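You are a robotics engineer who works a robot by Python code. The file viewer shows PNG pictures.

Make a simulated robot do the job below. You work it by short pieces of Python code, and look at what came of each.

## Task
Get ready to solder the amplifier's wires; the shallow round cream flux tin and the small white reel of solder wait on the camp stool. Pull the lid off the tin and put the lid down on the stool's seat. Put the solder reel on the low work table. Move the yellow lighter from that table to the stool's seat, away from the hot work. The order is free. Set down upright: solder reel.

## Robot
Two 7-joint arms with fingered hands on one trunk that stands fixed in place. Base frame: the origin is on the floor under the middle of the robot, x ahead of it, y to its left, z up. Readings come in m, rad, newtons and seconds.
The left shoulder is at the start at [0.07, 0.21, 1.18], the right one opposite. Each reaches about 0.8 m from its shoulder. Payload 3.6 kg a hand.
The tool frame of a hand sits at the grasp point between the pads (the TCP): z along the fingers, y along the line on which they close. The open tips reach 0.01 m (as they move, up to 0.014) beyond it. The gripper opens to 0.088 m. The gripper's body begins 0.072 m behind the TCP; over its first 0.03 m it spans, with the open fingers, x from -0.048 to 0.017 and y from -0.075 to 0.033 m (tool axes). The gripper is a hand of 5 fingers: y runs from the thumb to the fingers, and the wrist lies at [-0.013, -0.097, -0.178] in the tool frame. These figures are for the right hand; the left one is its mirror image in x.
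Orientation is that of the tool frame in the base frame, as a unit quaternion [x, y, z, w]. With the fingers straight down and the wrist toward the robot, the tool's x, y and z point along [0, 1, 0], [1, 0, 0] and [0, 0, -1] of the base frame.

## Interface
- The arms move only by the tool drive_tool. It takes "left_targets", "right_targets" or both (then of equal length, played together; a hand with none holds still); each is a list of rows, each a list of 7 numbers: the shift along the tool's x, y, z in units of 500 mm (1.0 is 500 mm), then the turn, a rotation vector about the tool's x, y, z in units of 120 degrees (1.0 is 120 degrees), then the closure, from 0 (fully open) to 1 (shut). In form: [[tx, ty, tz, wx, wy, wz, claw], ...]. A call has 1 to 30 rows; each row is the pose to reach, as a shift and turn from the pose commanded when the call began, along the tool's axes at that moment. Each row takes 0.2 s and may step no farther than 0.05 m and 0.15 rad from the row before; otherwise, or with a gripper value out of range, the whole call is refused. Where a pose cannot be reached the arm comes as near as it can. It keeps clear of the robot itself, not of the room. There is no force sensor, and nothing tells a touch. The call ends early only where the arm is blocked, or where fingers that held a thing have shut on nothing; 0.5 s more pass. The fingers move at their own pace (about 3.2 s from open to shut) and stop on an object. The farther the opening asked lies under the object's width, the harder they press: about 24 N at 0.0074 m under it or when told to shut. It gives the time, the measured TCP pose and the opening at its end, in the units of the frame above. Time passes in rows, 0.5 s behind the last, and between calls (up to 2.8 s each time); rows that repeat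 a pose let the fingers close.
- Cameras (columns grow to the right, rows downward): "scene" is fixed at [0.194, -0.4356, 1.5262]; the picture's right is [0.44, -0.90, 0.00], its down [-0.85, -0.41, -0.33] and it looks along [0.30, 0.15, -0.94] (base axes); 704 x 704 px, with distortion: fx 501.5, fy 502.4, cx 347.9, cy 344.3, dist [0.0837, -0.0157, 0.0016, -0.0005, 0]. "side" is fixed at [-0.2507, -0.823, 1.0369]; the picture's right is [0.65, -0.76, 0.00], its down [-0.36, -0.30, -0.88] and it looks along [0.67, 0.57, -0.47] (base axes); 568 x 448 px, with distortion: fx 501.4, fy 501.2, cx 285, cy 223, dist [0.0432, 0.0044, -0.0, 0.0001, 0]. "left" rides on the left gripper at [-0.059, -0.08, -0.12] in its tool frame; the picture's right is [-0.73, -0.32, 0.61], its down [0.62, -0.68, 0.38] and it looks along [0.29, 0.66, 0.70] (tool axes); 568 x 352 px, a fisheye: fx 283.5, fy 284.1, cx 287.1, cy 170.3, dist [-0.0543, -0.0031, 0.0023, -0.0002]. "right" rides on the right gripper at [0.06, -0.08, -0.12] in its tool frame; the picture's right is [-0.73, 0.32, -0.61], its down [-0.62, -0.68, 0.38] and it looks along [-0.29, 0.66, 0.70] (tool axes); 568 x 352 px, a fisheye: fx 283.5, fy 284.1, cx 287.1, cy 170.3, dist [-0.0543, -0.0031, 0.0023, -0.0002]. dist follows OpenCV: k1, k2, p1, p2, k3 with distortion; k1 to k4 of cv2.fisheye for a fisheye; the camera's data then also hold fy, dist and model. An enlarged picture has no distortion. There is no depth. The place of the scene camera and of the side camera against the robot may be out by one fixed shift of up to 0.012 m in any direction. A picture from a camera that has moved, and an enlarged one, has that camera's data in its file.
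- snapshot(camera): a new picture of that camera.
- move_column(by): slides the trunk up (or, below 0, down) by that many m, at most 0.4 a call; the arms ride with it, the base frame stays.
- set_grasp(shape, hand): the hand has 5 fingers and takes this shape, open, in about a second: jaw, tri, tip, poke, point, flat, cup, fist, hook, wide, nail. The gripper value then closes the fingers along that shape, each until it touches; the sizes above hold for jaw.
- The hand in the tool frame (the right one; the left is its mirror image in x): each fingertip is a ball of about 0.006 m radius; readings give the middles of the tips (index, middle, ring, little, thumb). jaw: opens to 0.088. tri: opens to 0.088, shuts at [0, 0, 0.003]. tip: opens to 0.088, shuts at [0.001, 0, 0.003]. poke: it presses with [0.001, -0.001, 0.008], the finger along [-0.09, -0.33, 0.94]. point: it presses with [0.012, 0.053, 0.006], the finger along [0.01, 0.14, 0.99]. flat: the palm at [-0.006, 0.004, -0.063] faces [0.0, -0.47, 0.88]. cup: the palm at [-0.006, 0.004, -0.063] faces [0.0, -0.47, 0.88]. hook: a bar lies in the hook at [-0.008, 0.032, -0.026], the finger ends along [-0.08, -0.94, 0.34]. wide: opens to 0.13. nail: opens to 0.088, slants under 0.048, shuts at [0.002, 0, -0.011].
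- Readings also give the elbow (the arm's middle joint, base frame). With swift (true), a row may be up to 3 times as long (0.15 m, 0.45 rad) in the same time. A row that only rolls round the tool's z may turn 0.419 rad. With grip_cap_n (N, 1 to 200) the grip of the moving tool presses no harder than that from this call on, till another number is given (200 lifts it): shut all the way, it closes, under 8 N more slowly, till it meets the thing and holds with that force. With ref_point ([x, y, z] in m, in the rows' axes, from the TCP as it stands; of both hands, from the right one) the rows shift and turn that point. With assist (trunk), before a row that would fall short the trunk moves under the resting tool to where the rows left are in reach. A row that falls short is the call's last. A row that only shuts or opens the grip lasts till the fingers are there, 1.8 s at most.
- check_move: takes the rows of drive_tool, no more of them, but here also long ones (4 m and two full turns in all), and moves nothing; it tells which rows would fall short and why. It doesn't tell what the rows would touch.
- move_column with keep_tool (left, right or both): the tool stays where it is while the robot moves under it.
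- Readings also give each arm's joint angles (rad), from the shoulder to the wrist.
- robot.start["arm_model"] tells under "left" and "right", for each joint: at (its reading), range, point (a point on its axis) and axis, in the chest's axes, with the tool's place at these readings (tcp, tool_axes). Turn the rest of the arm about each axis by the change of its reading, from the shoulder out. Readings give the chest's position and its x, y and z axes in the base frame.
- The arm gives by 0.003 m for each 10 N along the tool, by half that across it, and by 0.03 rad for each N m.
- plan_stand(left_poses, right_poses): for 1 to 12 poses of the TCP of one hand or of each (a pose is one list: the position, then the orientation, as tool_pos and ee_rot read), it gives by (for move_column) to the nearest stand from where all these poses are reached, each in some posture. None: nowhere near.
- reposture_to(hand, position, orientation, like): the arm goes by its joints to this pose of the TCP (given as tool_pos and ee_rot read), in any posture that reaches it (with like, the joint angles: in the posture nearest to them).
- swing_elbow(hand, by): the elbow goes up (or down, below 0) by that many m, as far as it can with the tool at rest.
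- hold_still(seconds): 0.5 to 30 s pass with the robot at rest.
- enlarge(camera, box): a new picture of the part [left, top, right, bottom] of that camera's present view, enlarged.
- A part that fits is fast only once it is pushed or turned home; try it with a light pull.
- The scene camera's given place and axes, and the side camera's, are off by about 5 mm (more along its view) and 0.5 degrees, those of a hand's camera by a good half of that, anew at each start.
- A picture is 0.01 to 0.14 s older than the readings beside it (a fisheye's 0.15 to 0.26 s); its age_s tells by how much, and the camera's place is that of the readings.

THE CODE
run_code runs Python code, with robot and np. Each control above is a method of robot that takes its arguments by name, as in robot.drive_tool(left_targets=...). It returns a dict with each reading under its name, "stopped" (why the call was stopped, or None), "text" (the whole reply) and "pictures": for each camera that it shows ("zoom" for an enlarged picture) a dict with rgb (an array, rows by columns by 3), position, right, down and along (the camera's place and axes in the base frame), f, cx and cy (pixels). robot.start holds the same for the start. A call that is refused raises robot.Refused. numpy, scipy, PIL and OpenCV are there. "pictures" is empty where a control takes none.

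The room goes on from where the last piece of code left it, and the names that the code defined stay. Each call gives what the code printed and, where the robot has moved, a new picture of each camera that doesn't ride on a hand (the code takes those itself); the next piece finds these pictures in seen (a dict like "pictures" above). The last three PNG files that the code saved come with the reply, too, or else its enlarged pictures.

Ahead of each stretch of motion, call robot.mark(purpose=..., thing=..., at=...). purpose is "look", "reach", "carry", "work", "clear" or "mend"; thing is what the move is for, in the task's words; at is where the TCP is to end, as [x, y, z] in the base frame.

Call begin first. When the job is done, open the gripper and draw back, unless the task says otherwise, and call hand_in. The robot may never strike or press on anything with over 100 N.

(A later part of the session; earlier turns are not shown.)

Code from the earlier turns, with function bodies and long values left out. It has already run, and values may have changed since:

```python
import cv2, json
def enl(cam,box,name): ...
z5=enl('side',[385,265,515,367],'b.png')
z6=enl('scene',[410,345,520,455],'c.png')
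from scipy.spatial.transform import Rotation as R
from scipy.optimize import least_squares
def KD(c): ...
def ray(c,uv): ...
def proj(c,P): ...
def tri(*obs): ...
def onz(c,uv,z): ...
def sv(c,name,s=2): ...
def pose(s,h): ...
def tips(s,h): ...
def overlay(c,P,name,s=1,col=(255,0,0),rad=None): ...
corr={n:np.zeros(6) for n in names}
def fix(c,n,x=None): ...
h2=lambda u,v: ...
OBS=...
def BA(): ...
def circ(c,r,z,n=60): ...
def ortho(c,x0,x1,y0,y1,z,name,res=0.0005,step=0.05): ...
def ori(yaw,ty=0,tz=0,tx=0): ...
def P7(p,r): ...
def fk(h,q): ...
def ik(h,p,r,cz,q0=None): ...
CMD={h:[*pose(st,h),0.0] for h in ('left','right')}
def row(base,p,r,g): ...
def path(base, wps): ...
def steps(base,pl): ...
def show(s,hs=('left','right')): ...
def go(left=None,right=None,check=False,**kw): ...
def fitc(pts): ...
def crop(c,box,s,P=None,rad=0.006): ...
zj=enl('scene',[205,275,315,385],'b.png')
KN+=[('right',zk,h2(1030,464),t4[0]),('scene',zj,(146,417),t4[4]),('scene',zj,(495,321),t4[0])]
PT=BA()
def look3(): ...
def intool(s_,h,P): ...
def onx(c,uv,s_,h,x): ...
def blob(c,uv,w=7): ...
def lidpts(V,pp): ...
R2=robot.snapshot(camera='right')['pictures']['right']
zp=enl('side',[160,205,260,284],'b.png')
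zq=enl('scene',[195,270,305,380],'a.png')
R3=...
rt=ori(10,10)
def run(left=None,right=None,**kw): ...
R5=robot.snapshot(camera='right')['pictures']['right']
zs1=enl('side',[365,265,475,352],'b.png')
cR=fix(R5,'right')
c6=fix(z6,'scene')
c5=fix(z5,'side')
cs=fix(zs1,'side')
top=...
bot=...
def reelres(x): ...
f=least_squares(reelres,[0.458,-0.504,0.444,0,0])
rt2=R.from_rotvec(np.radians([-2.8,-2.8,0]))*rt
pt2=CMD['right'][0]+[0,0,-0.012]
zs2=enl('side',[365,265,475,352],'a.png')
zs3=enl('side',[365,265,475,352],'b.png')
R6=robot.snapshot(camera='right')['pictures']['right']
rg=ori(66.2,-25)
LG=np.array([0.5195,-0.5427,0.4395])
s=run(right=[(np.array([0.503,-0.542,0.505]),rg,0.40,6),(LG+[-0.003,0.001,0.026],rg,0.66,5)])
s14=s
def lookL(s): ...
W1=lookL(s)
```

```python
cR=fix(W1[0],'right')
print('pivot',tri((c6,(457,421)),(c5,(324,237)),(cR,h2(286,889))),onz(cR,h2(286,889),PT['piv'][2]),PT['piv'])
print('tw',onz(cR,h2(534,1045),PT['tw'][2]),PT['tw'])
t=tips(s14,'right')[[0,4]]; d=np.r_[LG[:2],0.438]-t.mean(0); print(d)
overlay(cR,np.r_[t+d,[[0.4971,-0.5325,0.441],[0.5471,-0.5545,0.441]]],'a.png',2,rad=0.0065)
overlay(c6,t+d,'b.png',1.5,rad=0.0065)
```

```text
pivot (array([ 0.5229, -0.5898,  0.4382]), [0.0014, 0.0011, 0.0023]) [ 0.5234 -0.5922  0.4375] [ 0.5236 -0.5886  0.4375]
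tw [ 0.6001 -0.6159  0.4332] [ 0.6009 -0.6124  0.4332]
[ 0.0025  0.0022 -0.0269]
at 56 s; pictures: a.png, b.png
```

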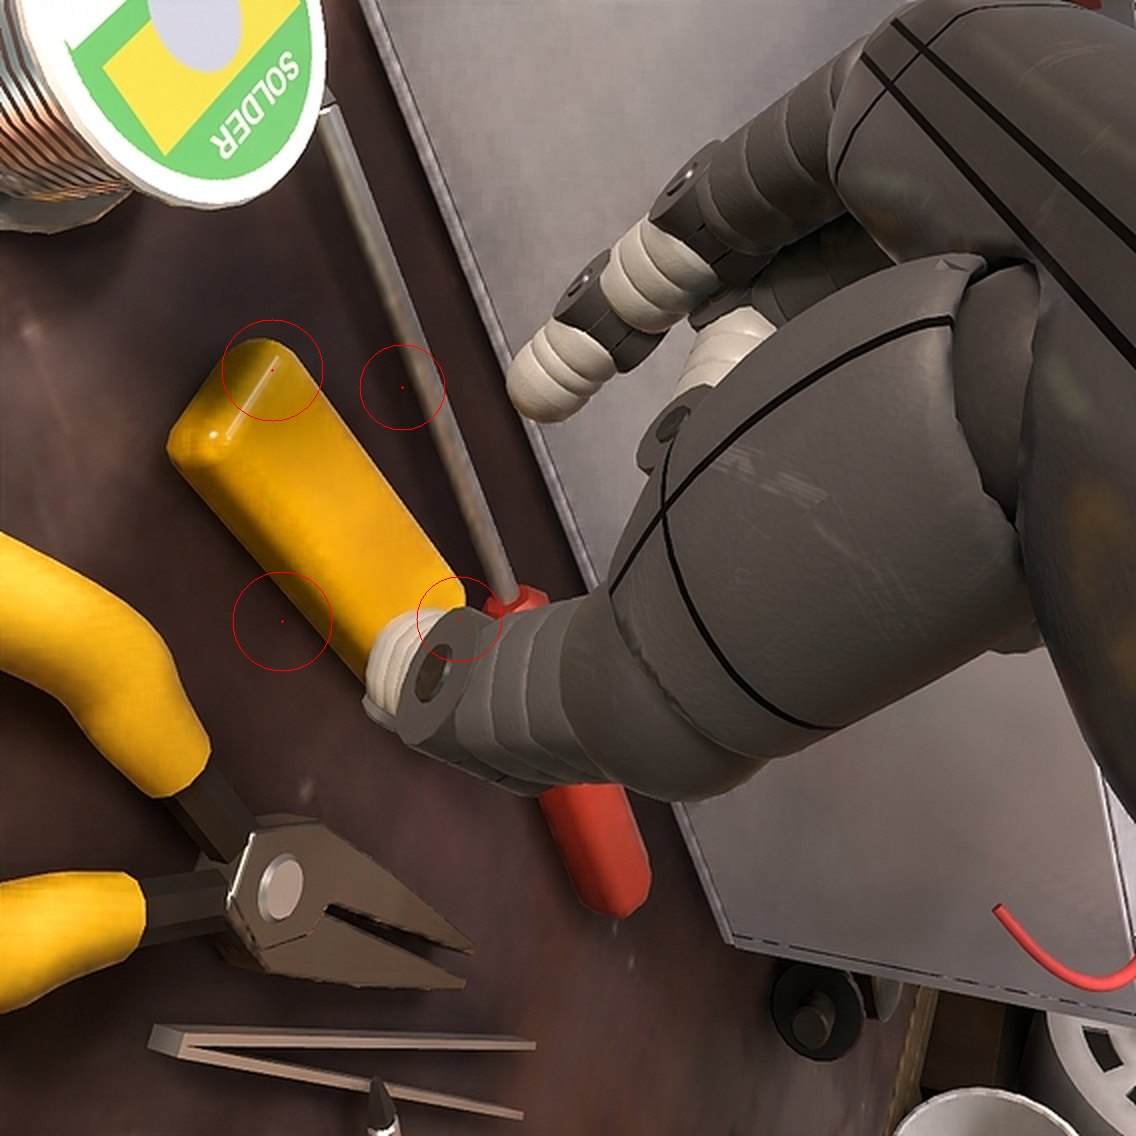

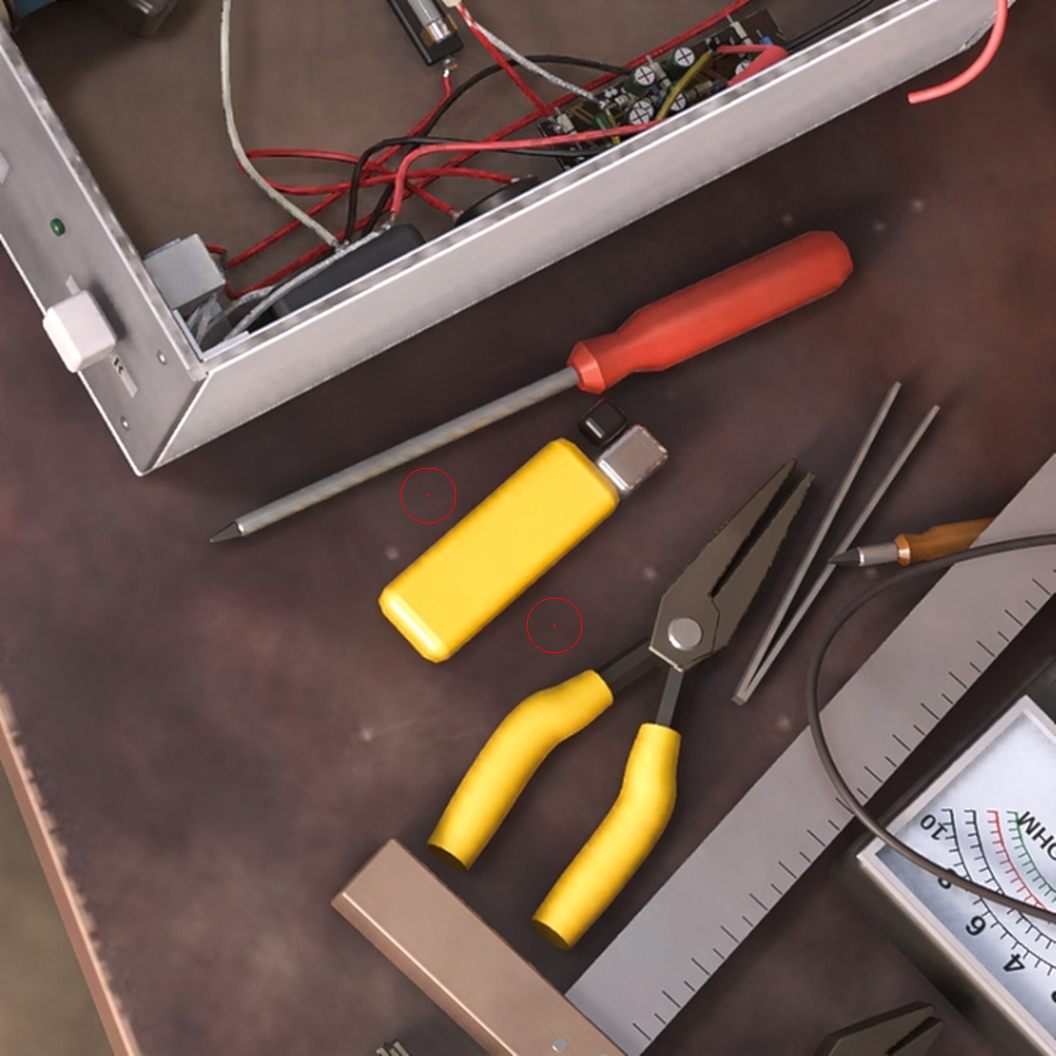

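```python
old={k:v.copy() for k,v in corr.items()}
OBS['piv'].append(('right',W1[0],h2(286,889))); OBS['tw'].append(('right',W1[0],h2(534,1045)))
OBS['amp'].append(('right',R6,h2(509,288)))
OBS['sq'].append(('right',R6,h2(630,568))) if False else None
OBS['screw']=[('scene',z6,(83,283)),('side',z5,(31,110)),('right',R6,h2(522,239))]
OBS['reel3']=[('scene',W1[2],(165.5,469)),('side',W1[1],h2(289,551)),('right',R6,h2(579,429))]
OBS['reel2']=[('side',zp,h2(622,420)),('right',R2,h2(560,271)),('scene',zq,(211.5,274.5)),('right',R3,h2(569,433))]
OBS['ylw']=[('scene',W1[2],(190,509)),('side',W1[1],h2(330,601)),('right',W1[0],h2(167,151))]
OBS['probe']=[('scene',z6,(553,374)),('right',W1[0],h2(376,1077))]
KN=[k for k in KN if not (k[1] is zj and k[2]==(146,417))]
KN+=[('right',W1[0],h2(548,383),tips(s14,'right')[0])]
PT=BA()
cR=fix(W1[0],'right'); c6=fix(z6,'scene')
LGn=onz(c6,proj(fix(z6,'scene',old['scene']),[np.r_[LG[:2],0.441]])[0],0.441); print(LGn)
d=np.r_[LGn[:2],0.438]-t.mean(0); print(d)
ax=np.array([np.cos(np.radians(-23.8)),np.sin(np.radians(-23.8)),0]); ay=np.array([-ax[1],ax[0],0])
box=np.array([LGn+a_*ax+b_*ay+[0,0,-0.001] for a_ in np.linspace(-0.024,0.028,14) for b_ in (-0.0098,0.0098)])
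overlay(cR,np.r_[t+d,box],'a.png',2)
```

```text
A [0.6237 0.2096 0.3409] [2.4, 2.1, 3.4, 0.1]
B [ 0.674  -0.0811  0.3408] [1.4, 1.8, 2.3, 1.1]
C [ 0.3808 -0.1332  0.3408] [2.8, 0.9, 2.4, 1.8]
D [0.3306 0.158  0.3408] [0.8, 0.5, 0.4, 0.5]
tin [ 0.4949 -0.0408  0.3688] [0.0, 0.5, 0.7, 0.8]
red [ 0.4669 -0.0051  0.37  ] [0.2, 0.3, 0.0]
red2 [ 0.5056 -0.0427  0.37  ] [0.3, 0.3, 0.2]
reel [0.4012 0.0496 0.3723] [0.4, 0.4, 0.9, 0.8]
amp [ 0.5076 -0.4641  0.4299] [0.8, 0.1, 0.4, 0.9]
sd [ 0.4993 -0.4853  0.4334] [0.1, 0.1]
piv [ 0.5272 -0.5907  0.4349] [0.1, 0.1, 0.1]
tw [ 0.605  -0.6146  0.431 ] [0.7, 0.4, 0.2]
sq [ 0.4523 -0.5484  0.4406] [0.1, 0.1]
d1 [ 0.5081 -0.0258  0.3701] [0.3, 0.1, 0.2]
d2 [ 0.5074 -0.0512  0.3701] [0.5, 0.1, 0.4]
d3 [ 0.4669 -0.0636  0.37  ] [0.6, 0.1, 0.5]
d4 [ 0.4614 -0.0183  0.37  ] [0.3, 0.0, 0.4]
e3 [ 0.4567 -0.0508  0.37  ] [0.2, 0.1, 0.2]
e4 [ 0.4522 -0.0056  0.37  ] [0.3, 0.5, 0.4]
e2 [ 0.4973 -0.0393  0.37  ] [0.4, 0.4, 0.2]
e5 [ 0.4588 -0.059   0.37  ] [0.2, 0.2, 0.2]
screw [ 0.5113 -0.4559  0.4475] [0.4, 0.1, 0.4]
reel3 [ 0.4625 -0.5063  0.4546] [0.4, 0.5, 0.9]
reel2 [0.4982 0.0542 0.3714] [0.1, 1.0, 0.7, 0.3]
ylw [ 0.4555 -0.5194  0.4548] [1.4, 1.0, 6.1]
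probe [ 0.558  -0.6148  0.4322] [0.2, 0.2]
[('side', 0.4), ('side', 0.8), ('side', 0.5), ('scene', 0.9), ('scene', 0.3), ('left', 2.6), ('right', 2.5), ('side', 0.6), ('side', 0.4), ('left', 0.7), ('right', 0.5), ('scene', 1.7), ('right', 2.4)]
scene [-0.0019 -0.0027 -0.0012 -0.0016 -0.0045 -0.0033]
side [ 0.0004 -0.0005 -0.0055 -0.0021 -0.0003  0.001 ]
left [-0.0016  0.0015  0.003  -0.0032 -0.0031 -0.0022]
right [-0.0015  0.0016 -0.0005 -0.0013  0.0077 -0.0057]
[ 0.5221 -0.5441  0.441 ]
[ 0.0051  0.0007 -0.0269]
at 56 s; pictures: a.png
```

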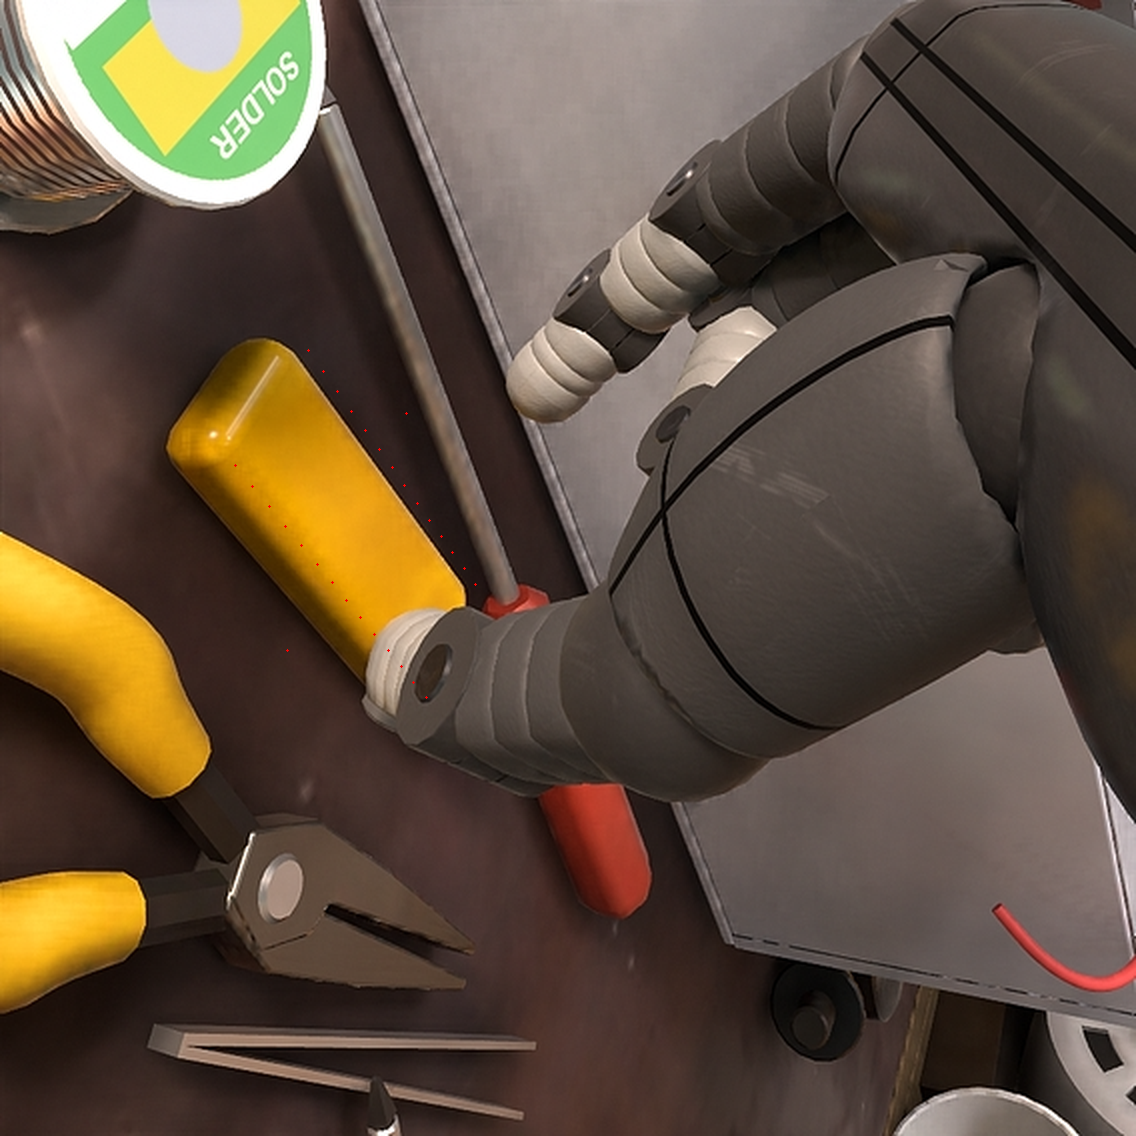

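```python
corr.update({k:v.copy() for k,v in old.items()})
for k in ('piv','tw'): OBS[k]=[o for o in OBS[k] if o[1] is not W1[0]]
for k in ('ylw','probe'): OBS.pop(k)
pg=CMD['right'][0]+[0.0028,0.0010,-0.0262]; print(pg)
s=run(right=[(pg+[0,0,0.012],rg,0.66,2),(pg,rg,0.66,3)]); s15=s
print(tips(s,'right')[[0,4]])
W2=lookL(s)
```

```text
[ 0.5193 -0.5407  0.4393]
right 5 rows (np.float64(0.0081), 0.0)
t 58.0 stopped None chest [0.0016, -0.0019, 0.8302]
right [ 0.5184 -0.5415  0.4417] err mm [-0.9 -0.8  2.4] rot err [-0.05 -0.02  0.02] open 0.0287 q [0.449, 0.922, -0.188, 0.826, 1.672, -1.15, -2.012] elbow [0.1776, -0.4541, 0.6742]
[[ 0.5278 -0.5228  0.4392]
 [ 0.5114 -0.5617  0.4387]]
at 58 s; pictures: scene, side, a.png, b.png, c.png
```

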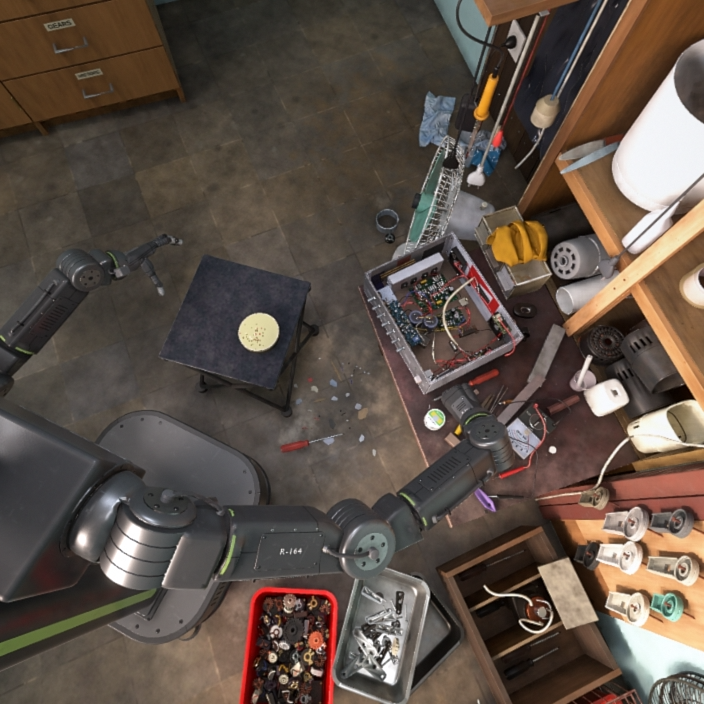

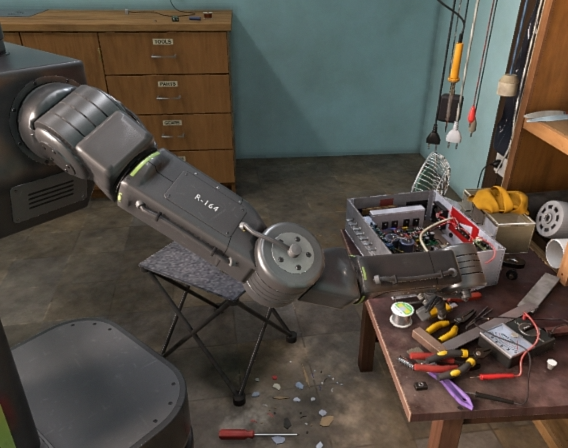

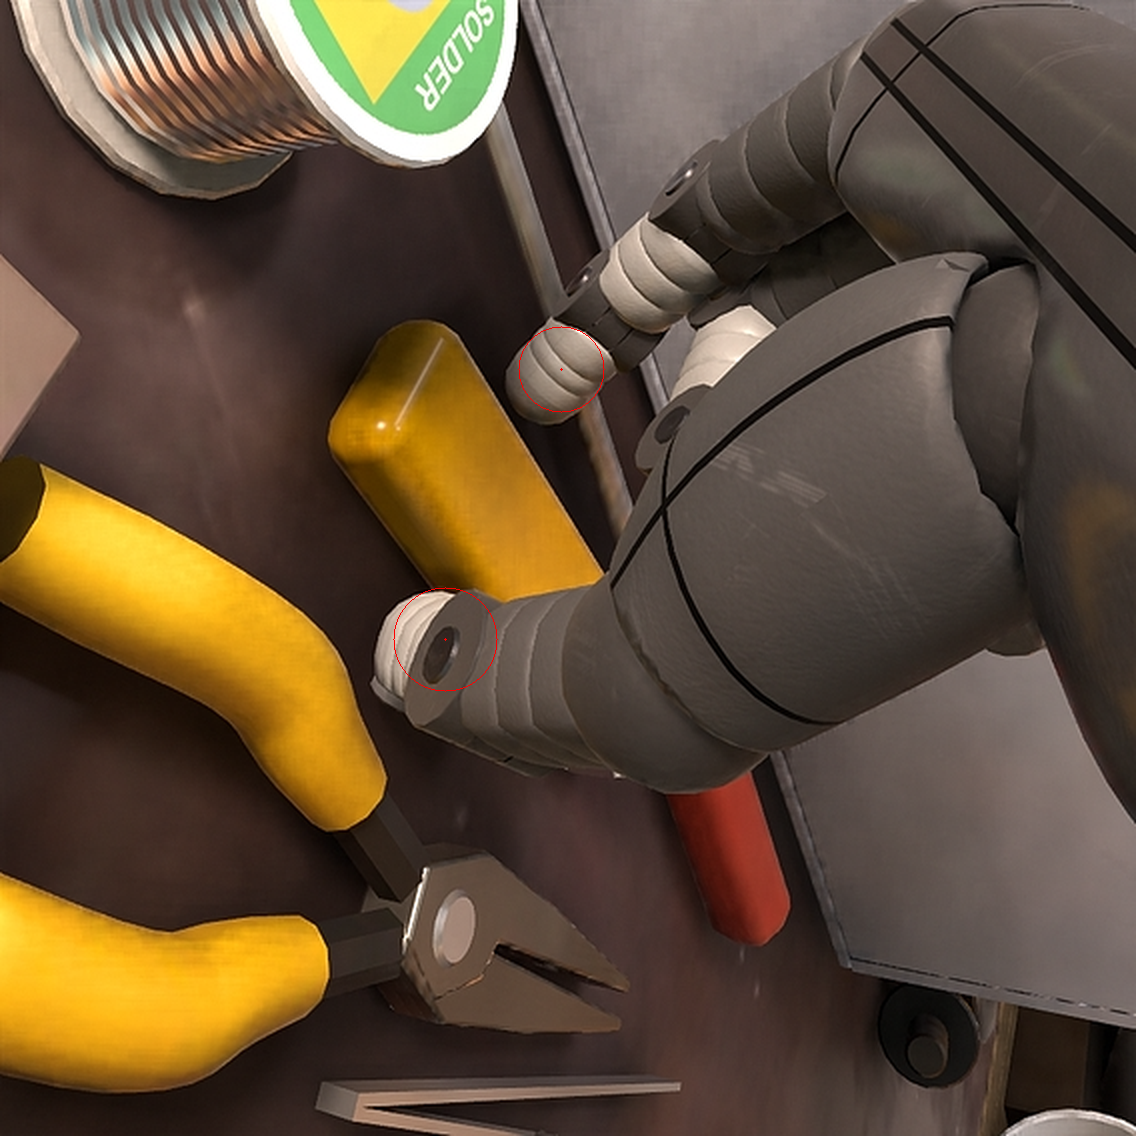

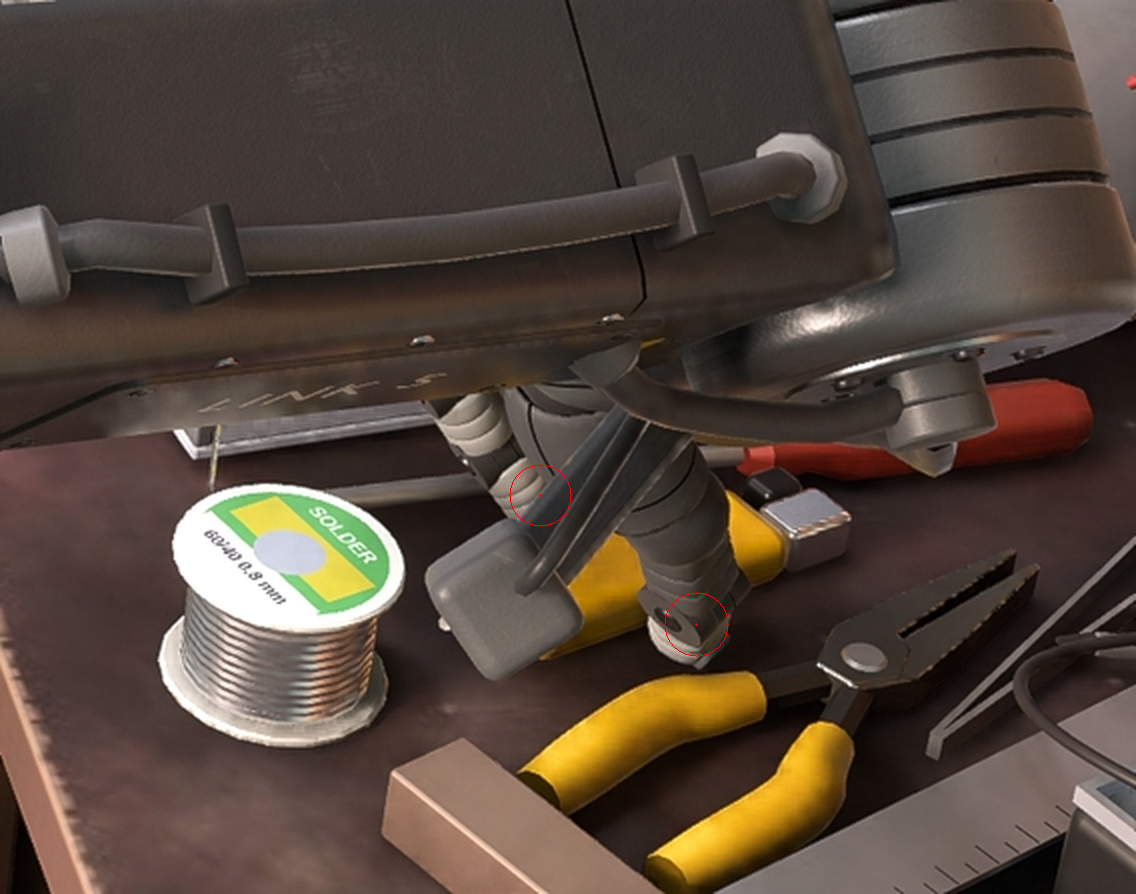

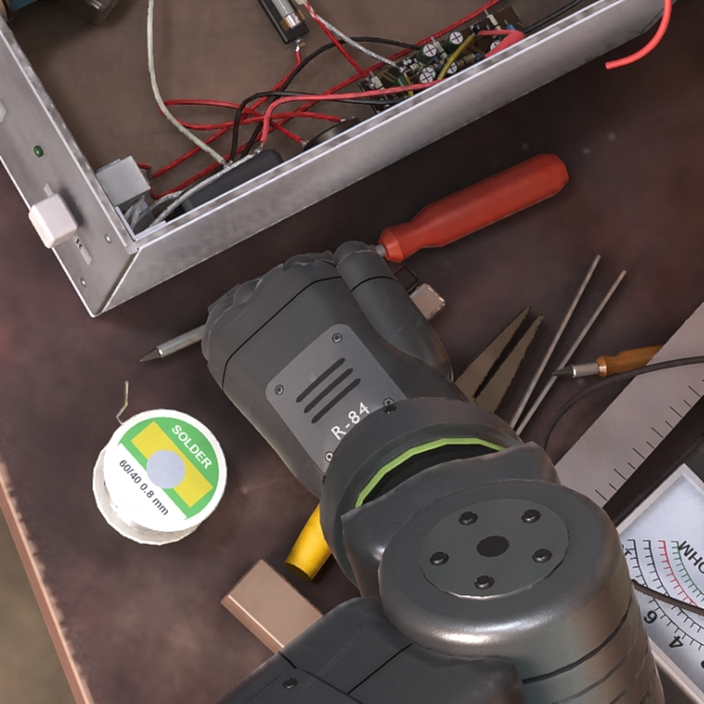

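```python
pg2=pg+[0.0012,-0.0005,-0.0024]
s=go(right=[(pg2,rg,0.70,2),(pg2,rg,0.92,1)],grip_cap_n=8); print(tips(s,'right')[[0,4]]); sgl=s
if 0.012<s['right_opening']<0.026:
    robot.mark(purpose='carry',thing='yellow lighter',at=[0.40,0.08,0.352])
    s=run(right=[(pg2+[0,0,0.014],rg,0.92,2),(pg2+[-0.003,0,0.032],rg,0.92,2)]); print(tips(s,'right')[[0,4]])
W3=lookL(s); s16=s
```

```text
right 3 rows (np.float64(0.0019), 0.0)
t 59.4 stopped None chest [0.0013, -0.0016, 0.8303]
right [ 0.5202 -0.5391  0.4391] err mm [-0.3  2.1  2.2] rot err [-0.08 -0.13  0.02] open 0.0218 q [0.461, 0.913, -0.192, 0.81, 1.667, -1.152, -2.021] elbow [0.1843, -0.4506, 0.6694]
[[ 0.5269 -0.526   0.4357]
 [ 0.5147 -0.5531  0.4371]]
right 4 rows (np.float64(0.0098), 0.0)
t 60.7 stopped None chest [0.0015, -0.0019, 0.8302]
right [ 0.5211 -0.5401  0.4701] err mm [3.6 1.1 1.2] rot err [-0.05 -0.02  0.02] open 0.0207 q [0.41, 0.974, -0.166, 0.944, 1.674, -1.166, -1.915] elbow [0.1672, -0.4595, 0.68]
[[ 0.528  -0.5266  0.4677]
 [ 0.5156 -0.5541  0.4681]]
at 61 s; pictures: scene, side, a.png, b.png, c.png
```

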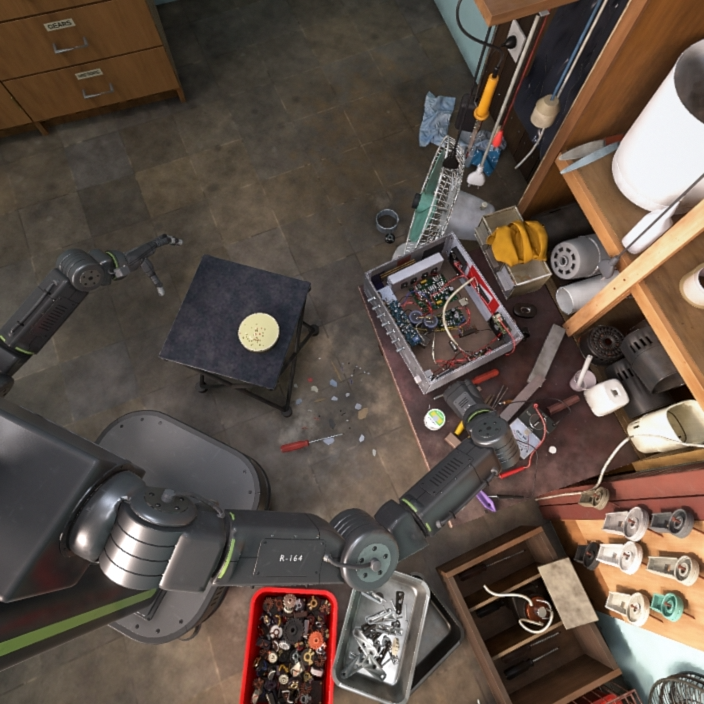

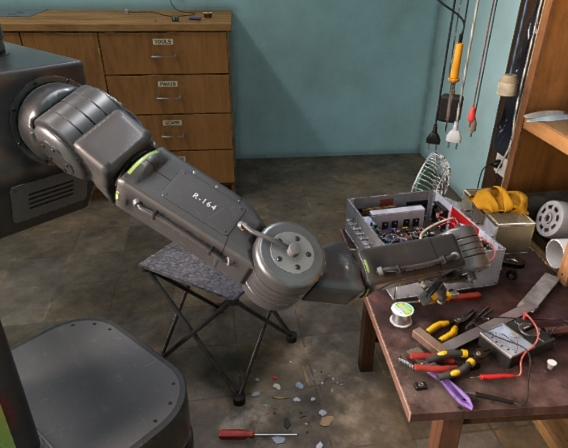

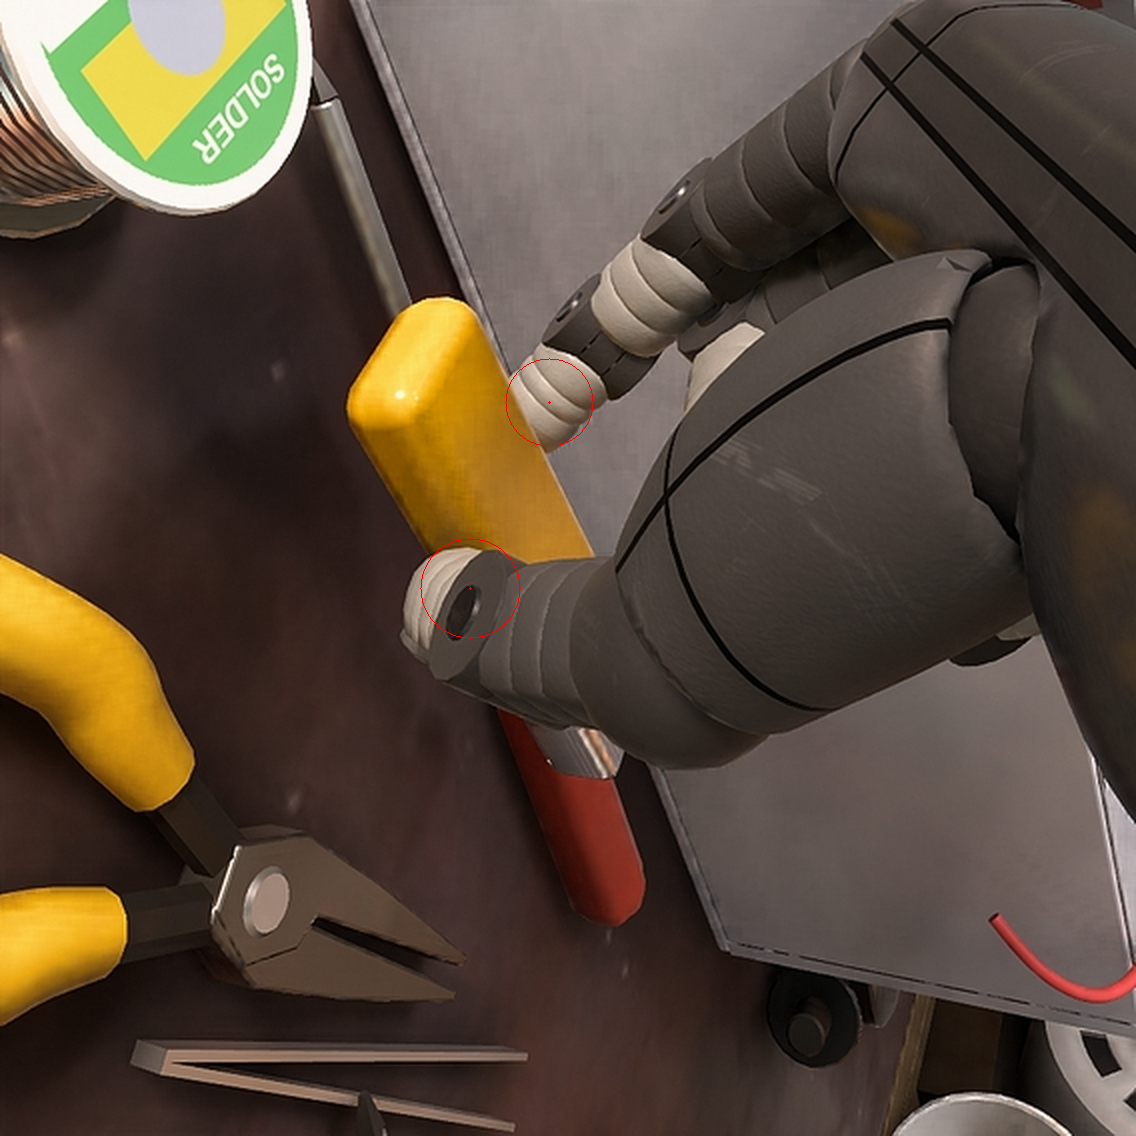

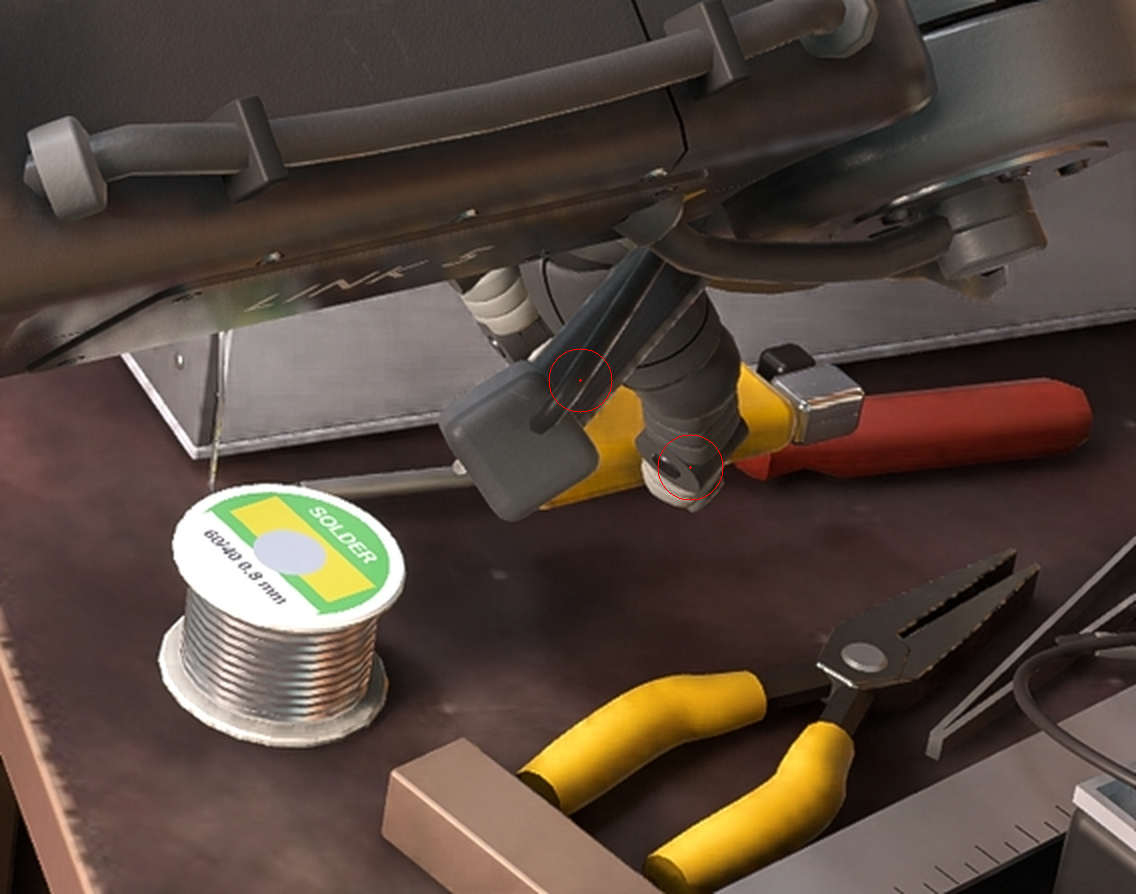

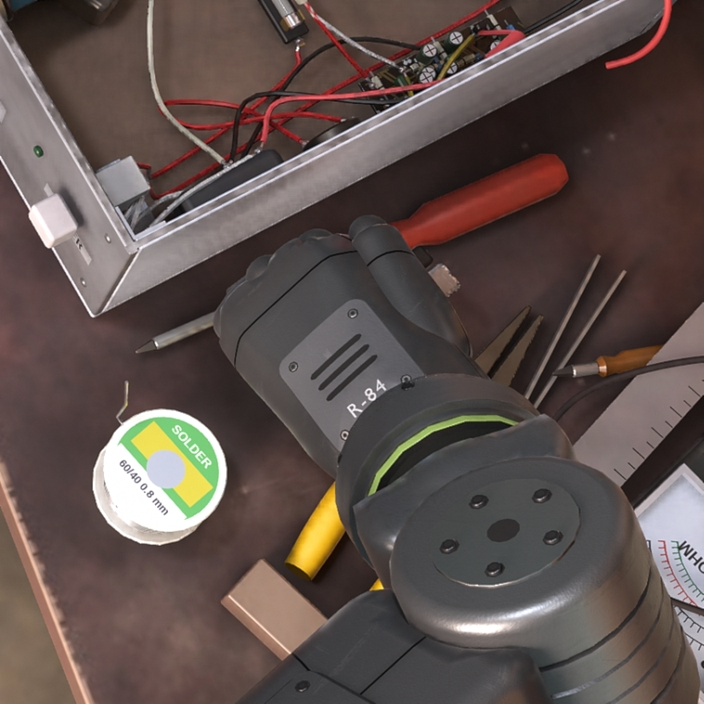

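```python
rs=ori(92,-25); ps=np.array([0.395,0.10,0.3515])
robot.mark(purpose='carry',thing='yellow lighter',at=[float(v) for v in ps])
wr=[(np.array([0.50,-0.53,0.542]),ori(68,-25),0.92,3),(np.array([0.445,-0.40,0.548]),ori(75,-25),0.92,4),(np.array([0.405,-0.12,0.465]),ori(86,-25),0.92,7),(np.array([0.395,0.075,0.395]),rs,0.92,5),(ps+[0,0,0.012],rs,0.92,3)]
s=run(right=wr); s17=s
print(tips(s,'right')[[0,4]])
a_=enl('right',[190,110,390,330],'a.png'); sv(a_,'a.png')
b_=enl('side',[130,200,240,287],'b.png'); sv(b_,'b.png')
L5=robot.snapshot(camera='left')['pictures']['left']; sv(L5,'c.png')
```

```text
right 22 rows (np.float64(0.0496), 0.031)
t 66.3 stopped None chest [0.0019, -0.0001, 0.8308]
right [0.3965 0.1021 0.3616] err mm [ 1.5  2.1 -1.9] rot err [-0.29  0.29 -0.19] open 0.0201 q [0.223, 0.133, -0.934, 1.623, 0.394, -0.901, -0.855] elbow [0.1545, -0.2267, 0.5352]
[[0.3969 0.1172 0.3592]
 [0.3996 0.0875 0.3605]]
at 66 s; pictures: scene, side, a.png, b.png, c.png
```

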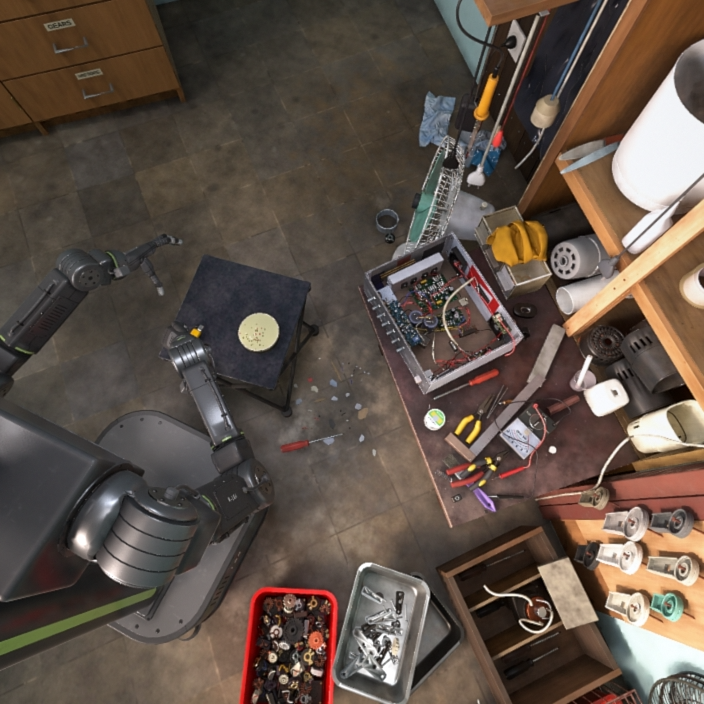

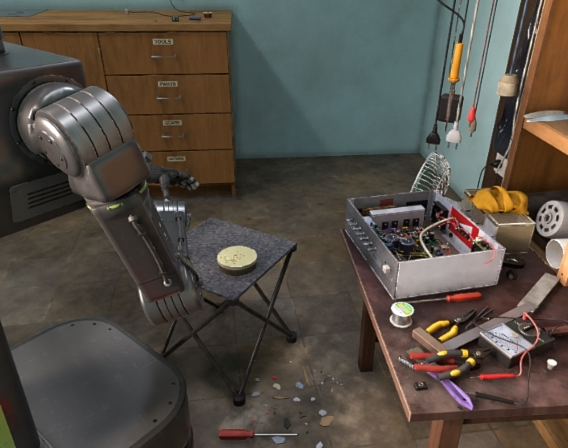

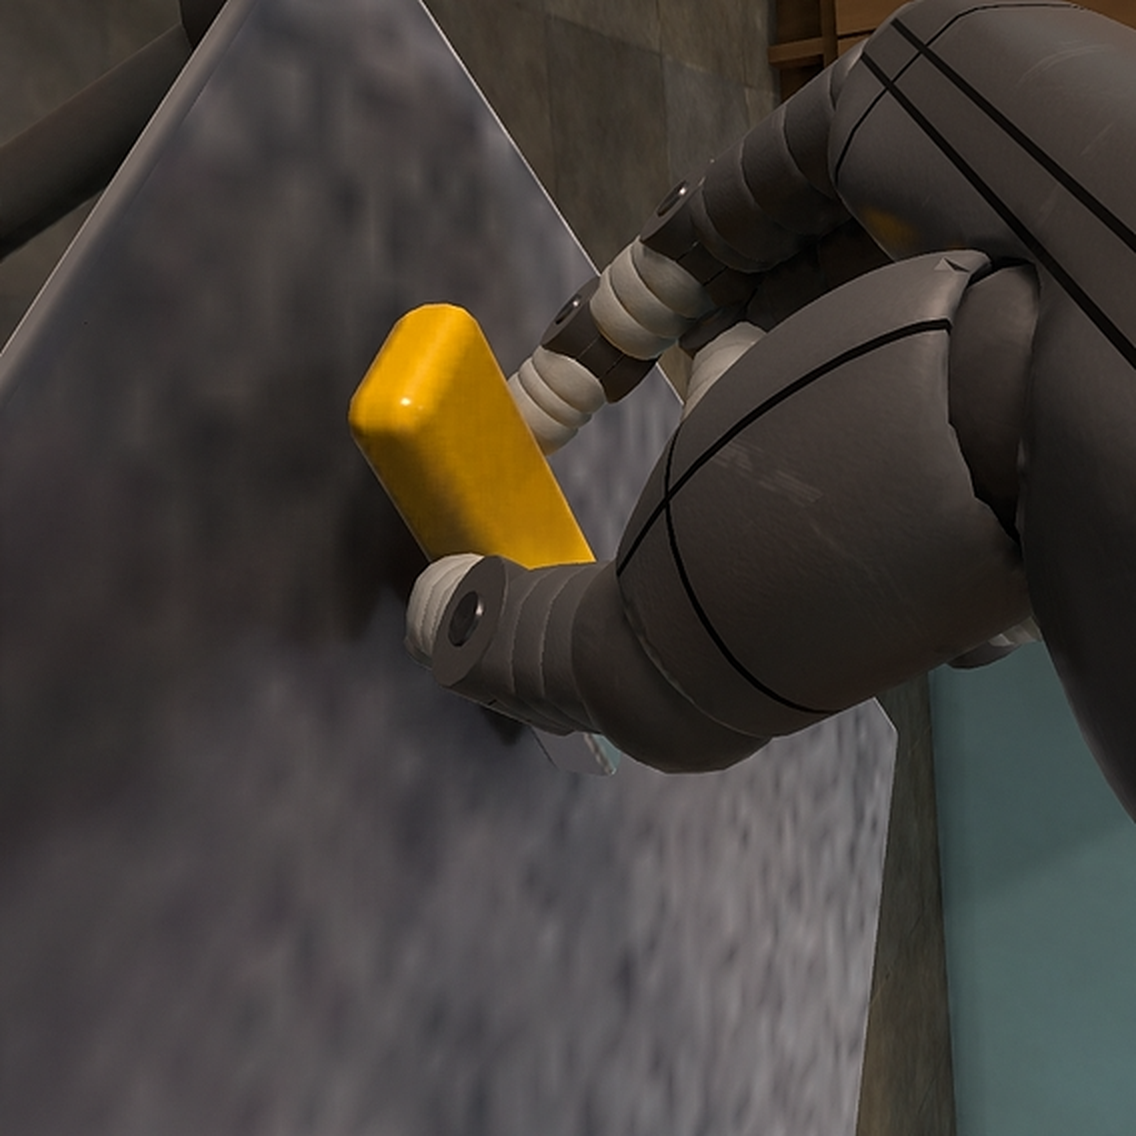

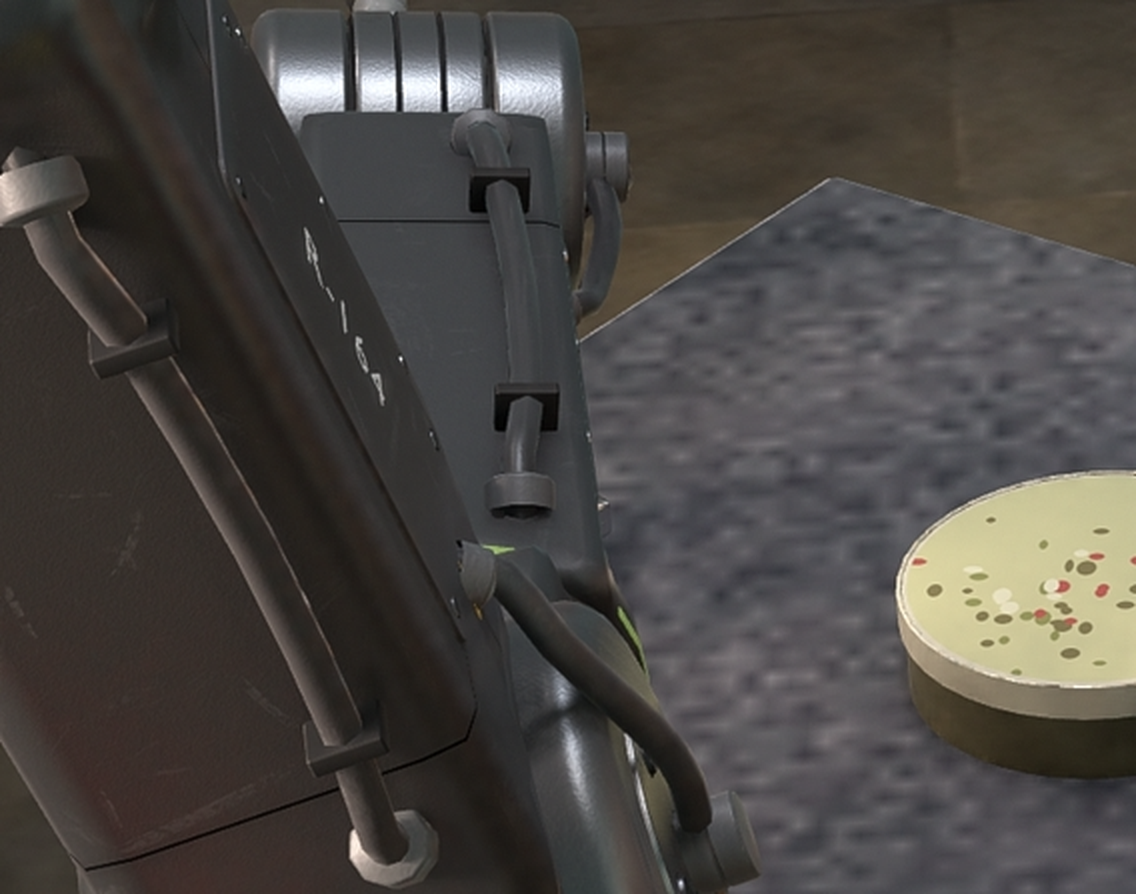

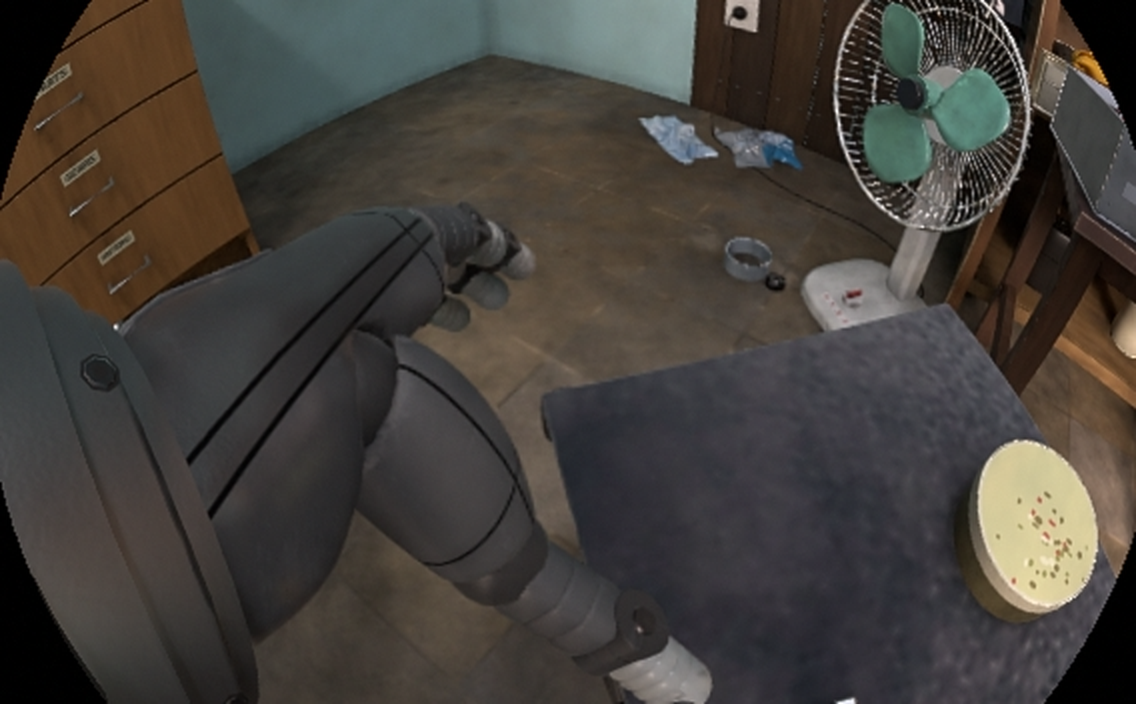

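```python
ps2=CMD['right'][0]+[0,0,-0.0095]
s=run(right=[(ps2,rs,0.92,3),(ps2,rs,0.55,1)]); print(tips(s,'right')[[0,4]])
a_=enl('right',[190,110,390,330],'a.png'); sv(a_,'a.png')
b_=enl('left',[340,300,480,352],'b.png'); sv(b_,'b.png')
zt1=enl('scene',[220,295,295,370],'c.png')
c_=fix(zt1,'scene'); g=cv2.cvtColor(zt1['rgb'],cv2.COLOR_RGB2GRAY)
m=(g>165).astype(np.uint8); m=cv2.morphologyEx(m,cv2.MORPH_CLOSE,np.ones((7,7),np.uint8))
cn=max(cv2.findContours(m,cv2.RETR_EXTERNAL,cv2.CHAIN_APPROX_NONE)[0],key=cv2.contourArea)[::10,0]
print(fitc(np.array([onz(c_,uv,0.370) for uv in cn])))
```

```text
right 4 rows (np.float64(0.0049), 0.0)
t 68.5 stopped None chest [0.0019, -0.0001, 0.8308]
right [0.396  0.1021 0.3554] err mm [1.  2.1 1.4] rot err [-0.29  0.29 -0.19] open 0.04 q [0.223, 0.133, -0.937, 1.6, 0.398, -0.88, -0.864] elbow [0.1545, -0.2267, 0.5352]
[[0.3967 0.1278 0.3527]
 [0.3973 0.0756 0.3529]]
(array([ 0.4883, -0.0382,  0.0491]), np.float64(0.00034706730685316045))
at 69 s; pictures: scene, side, a.png, b.png, c.png
```

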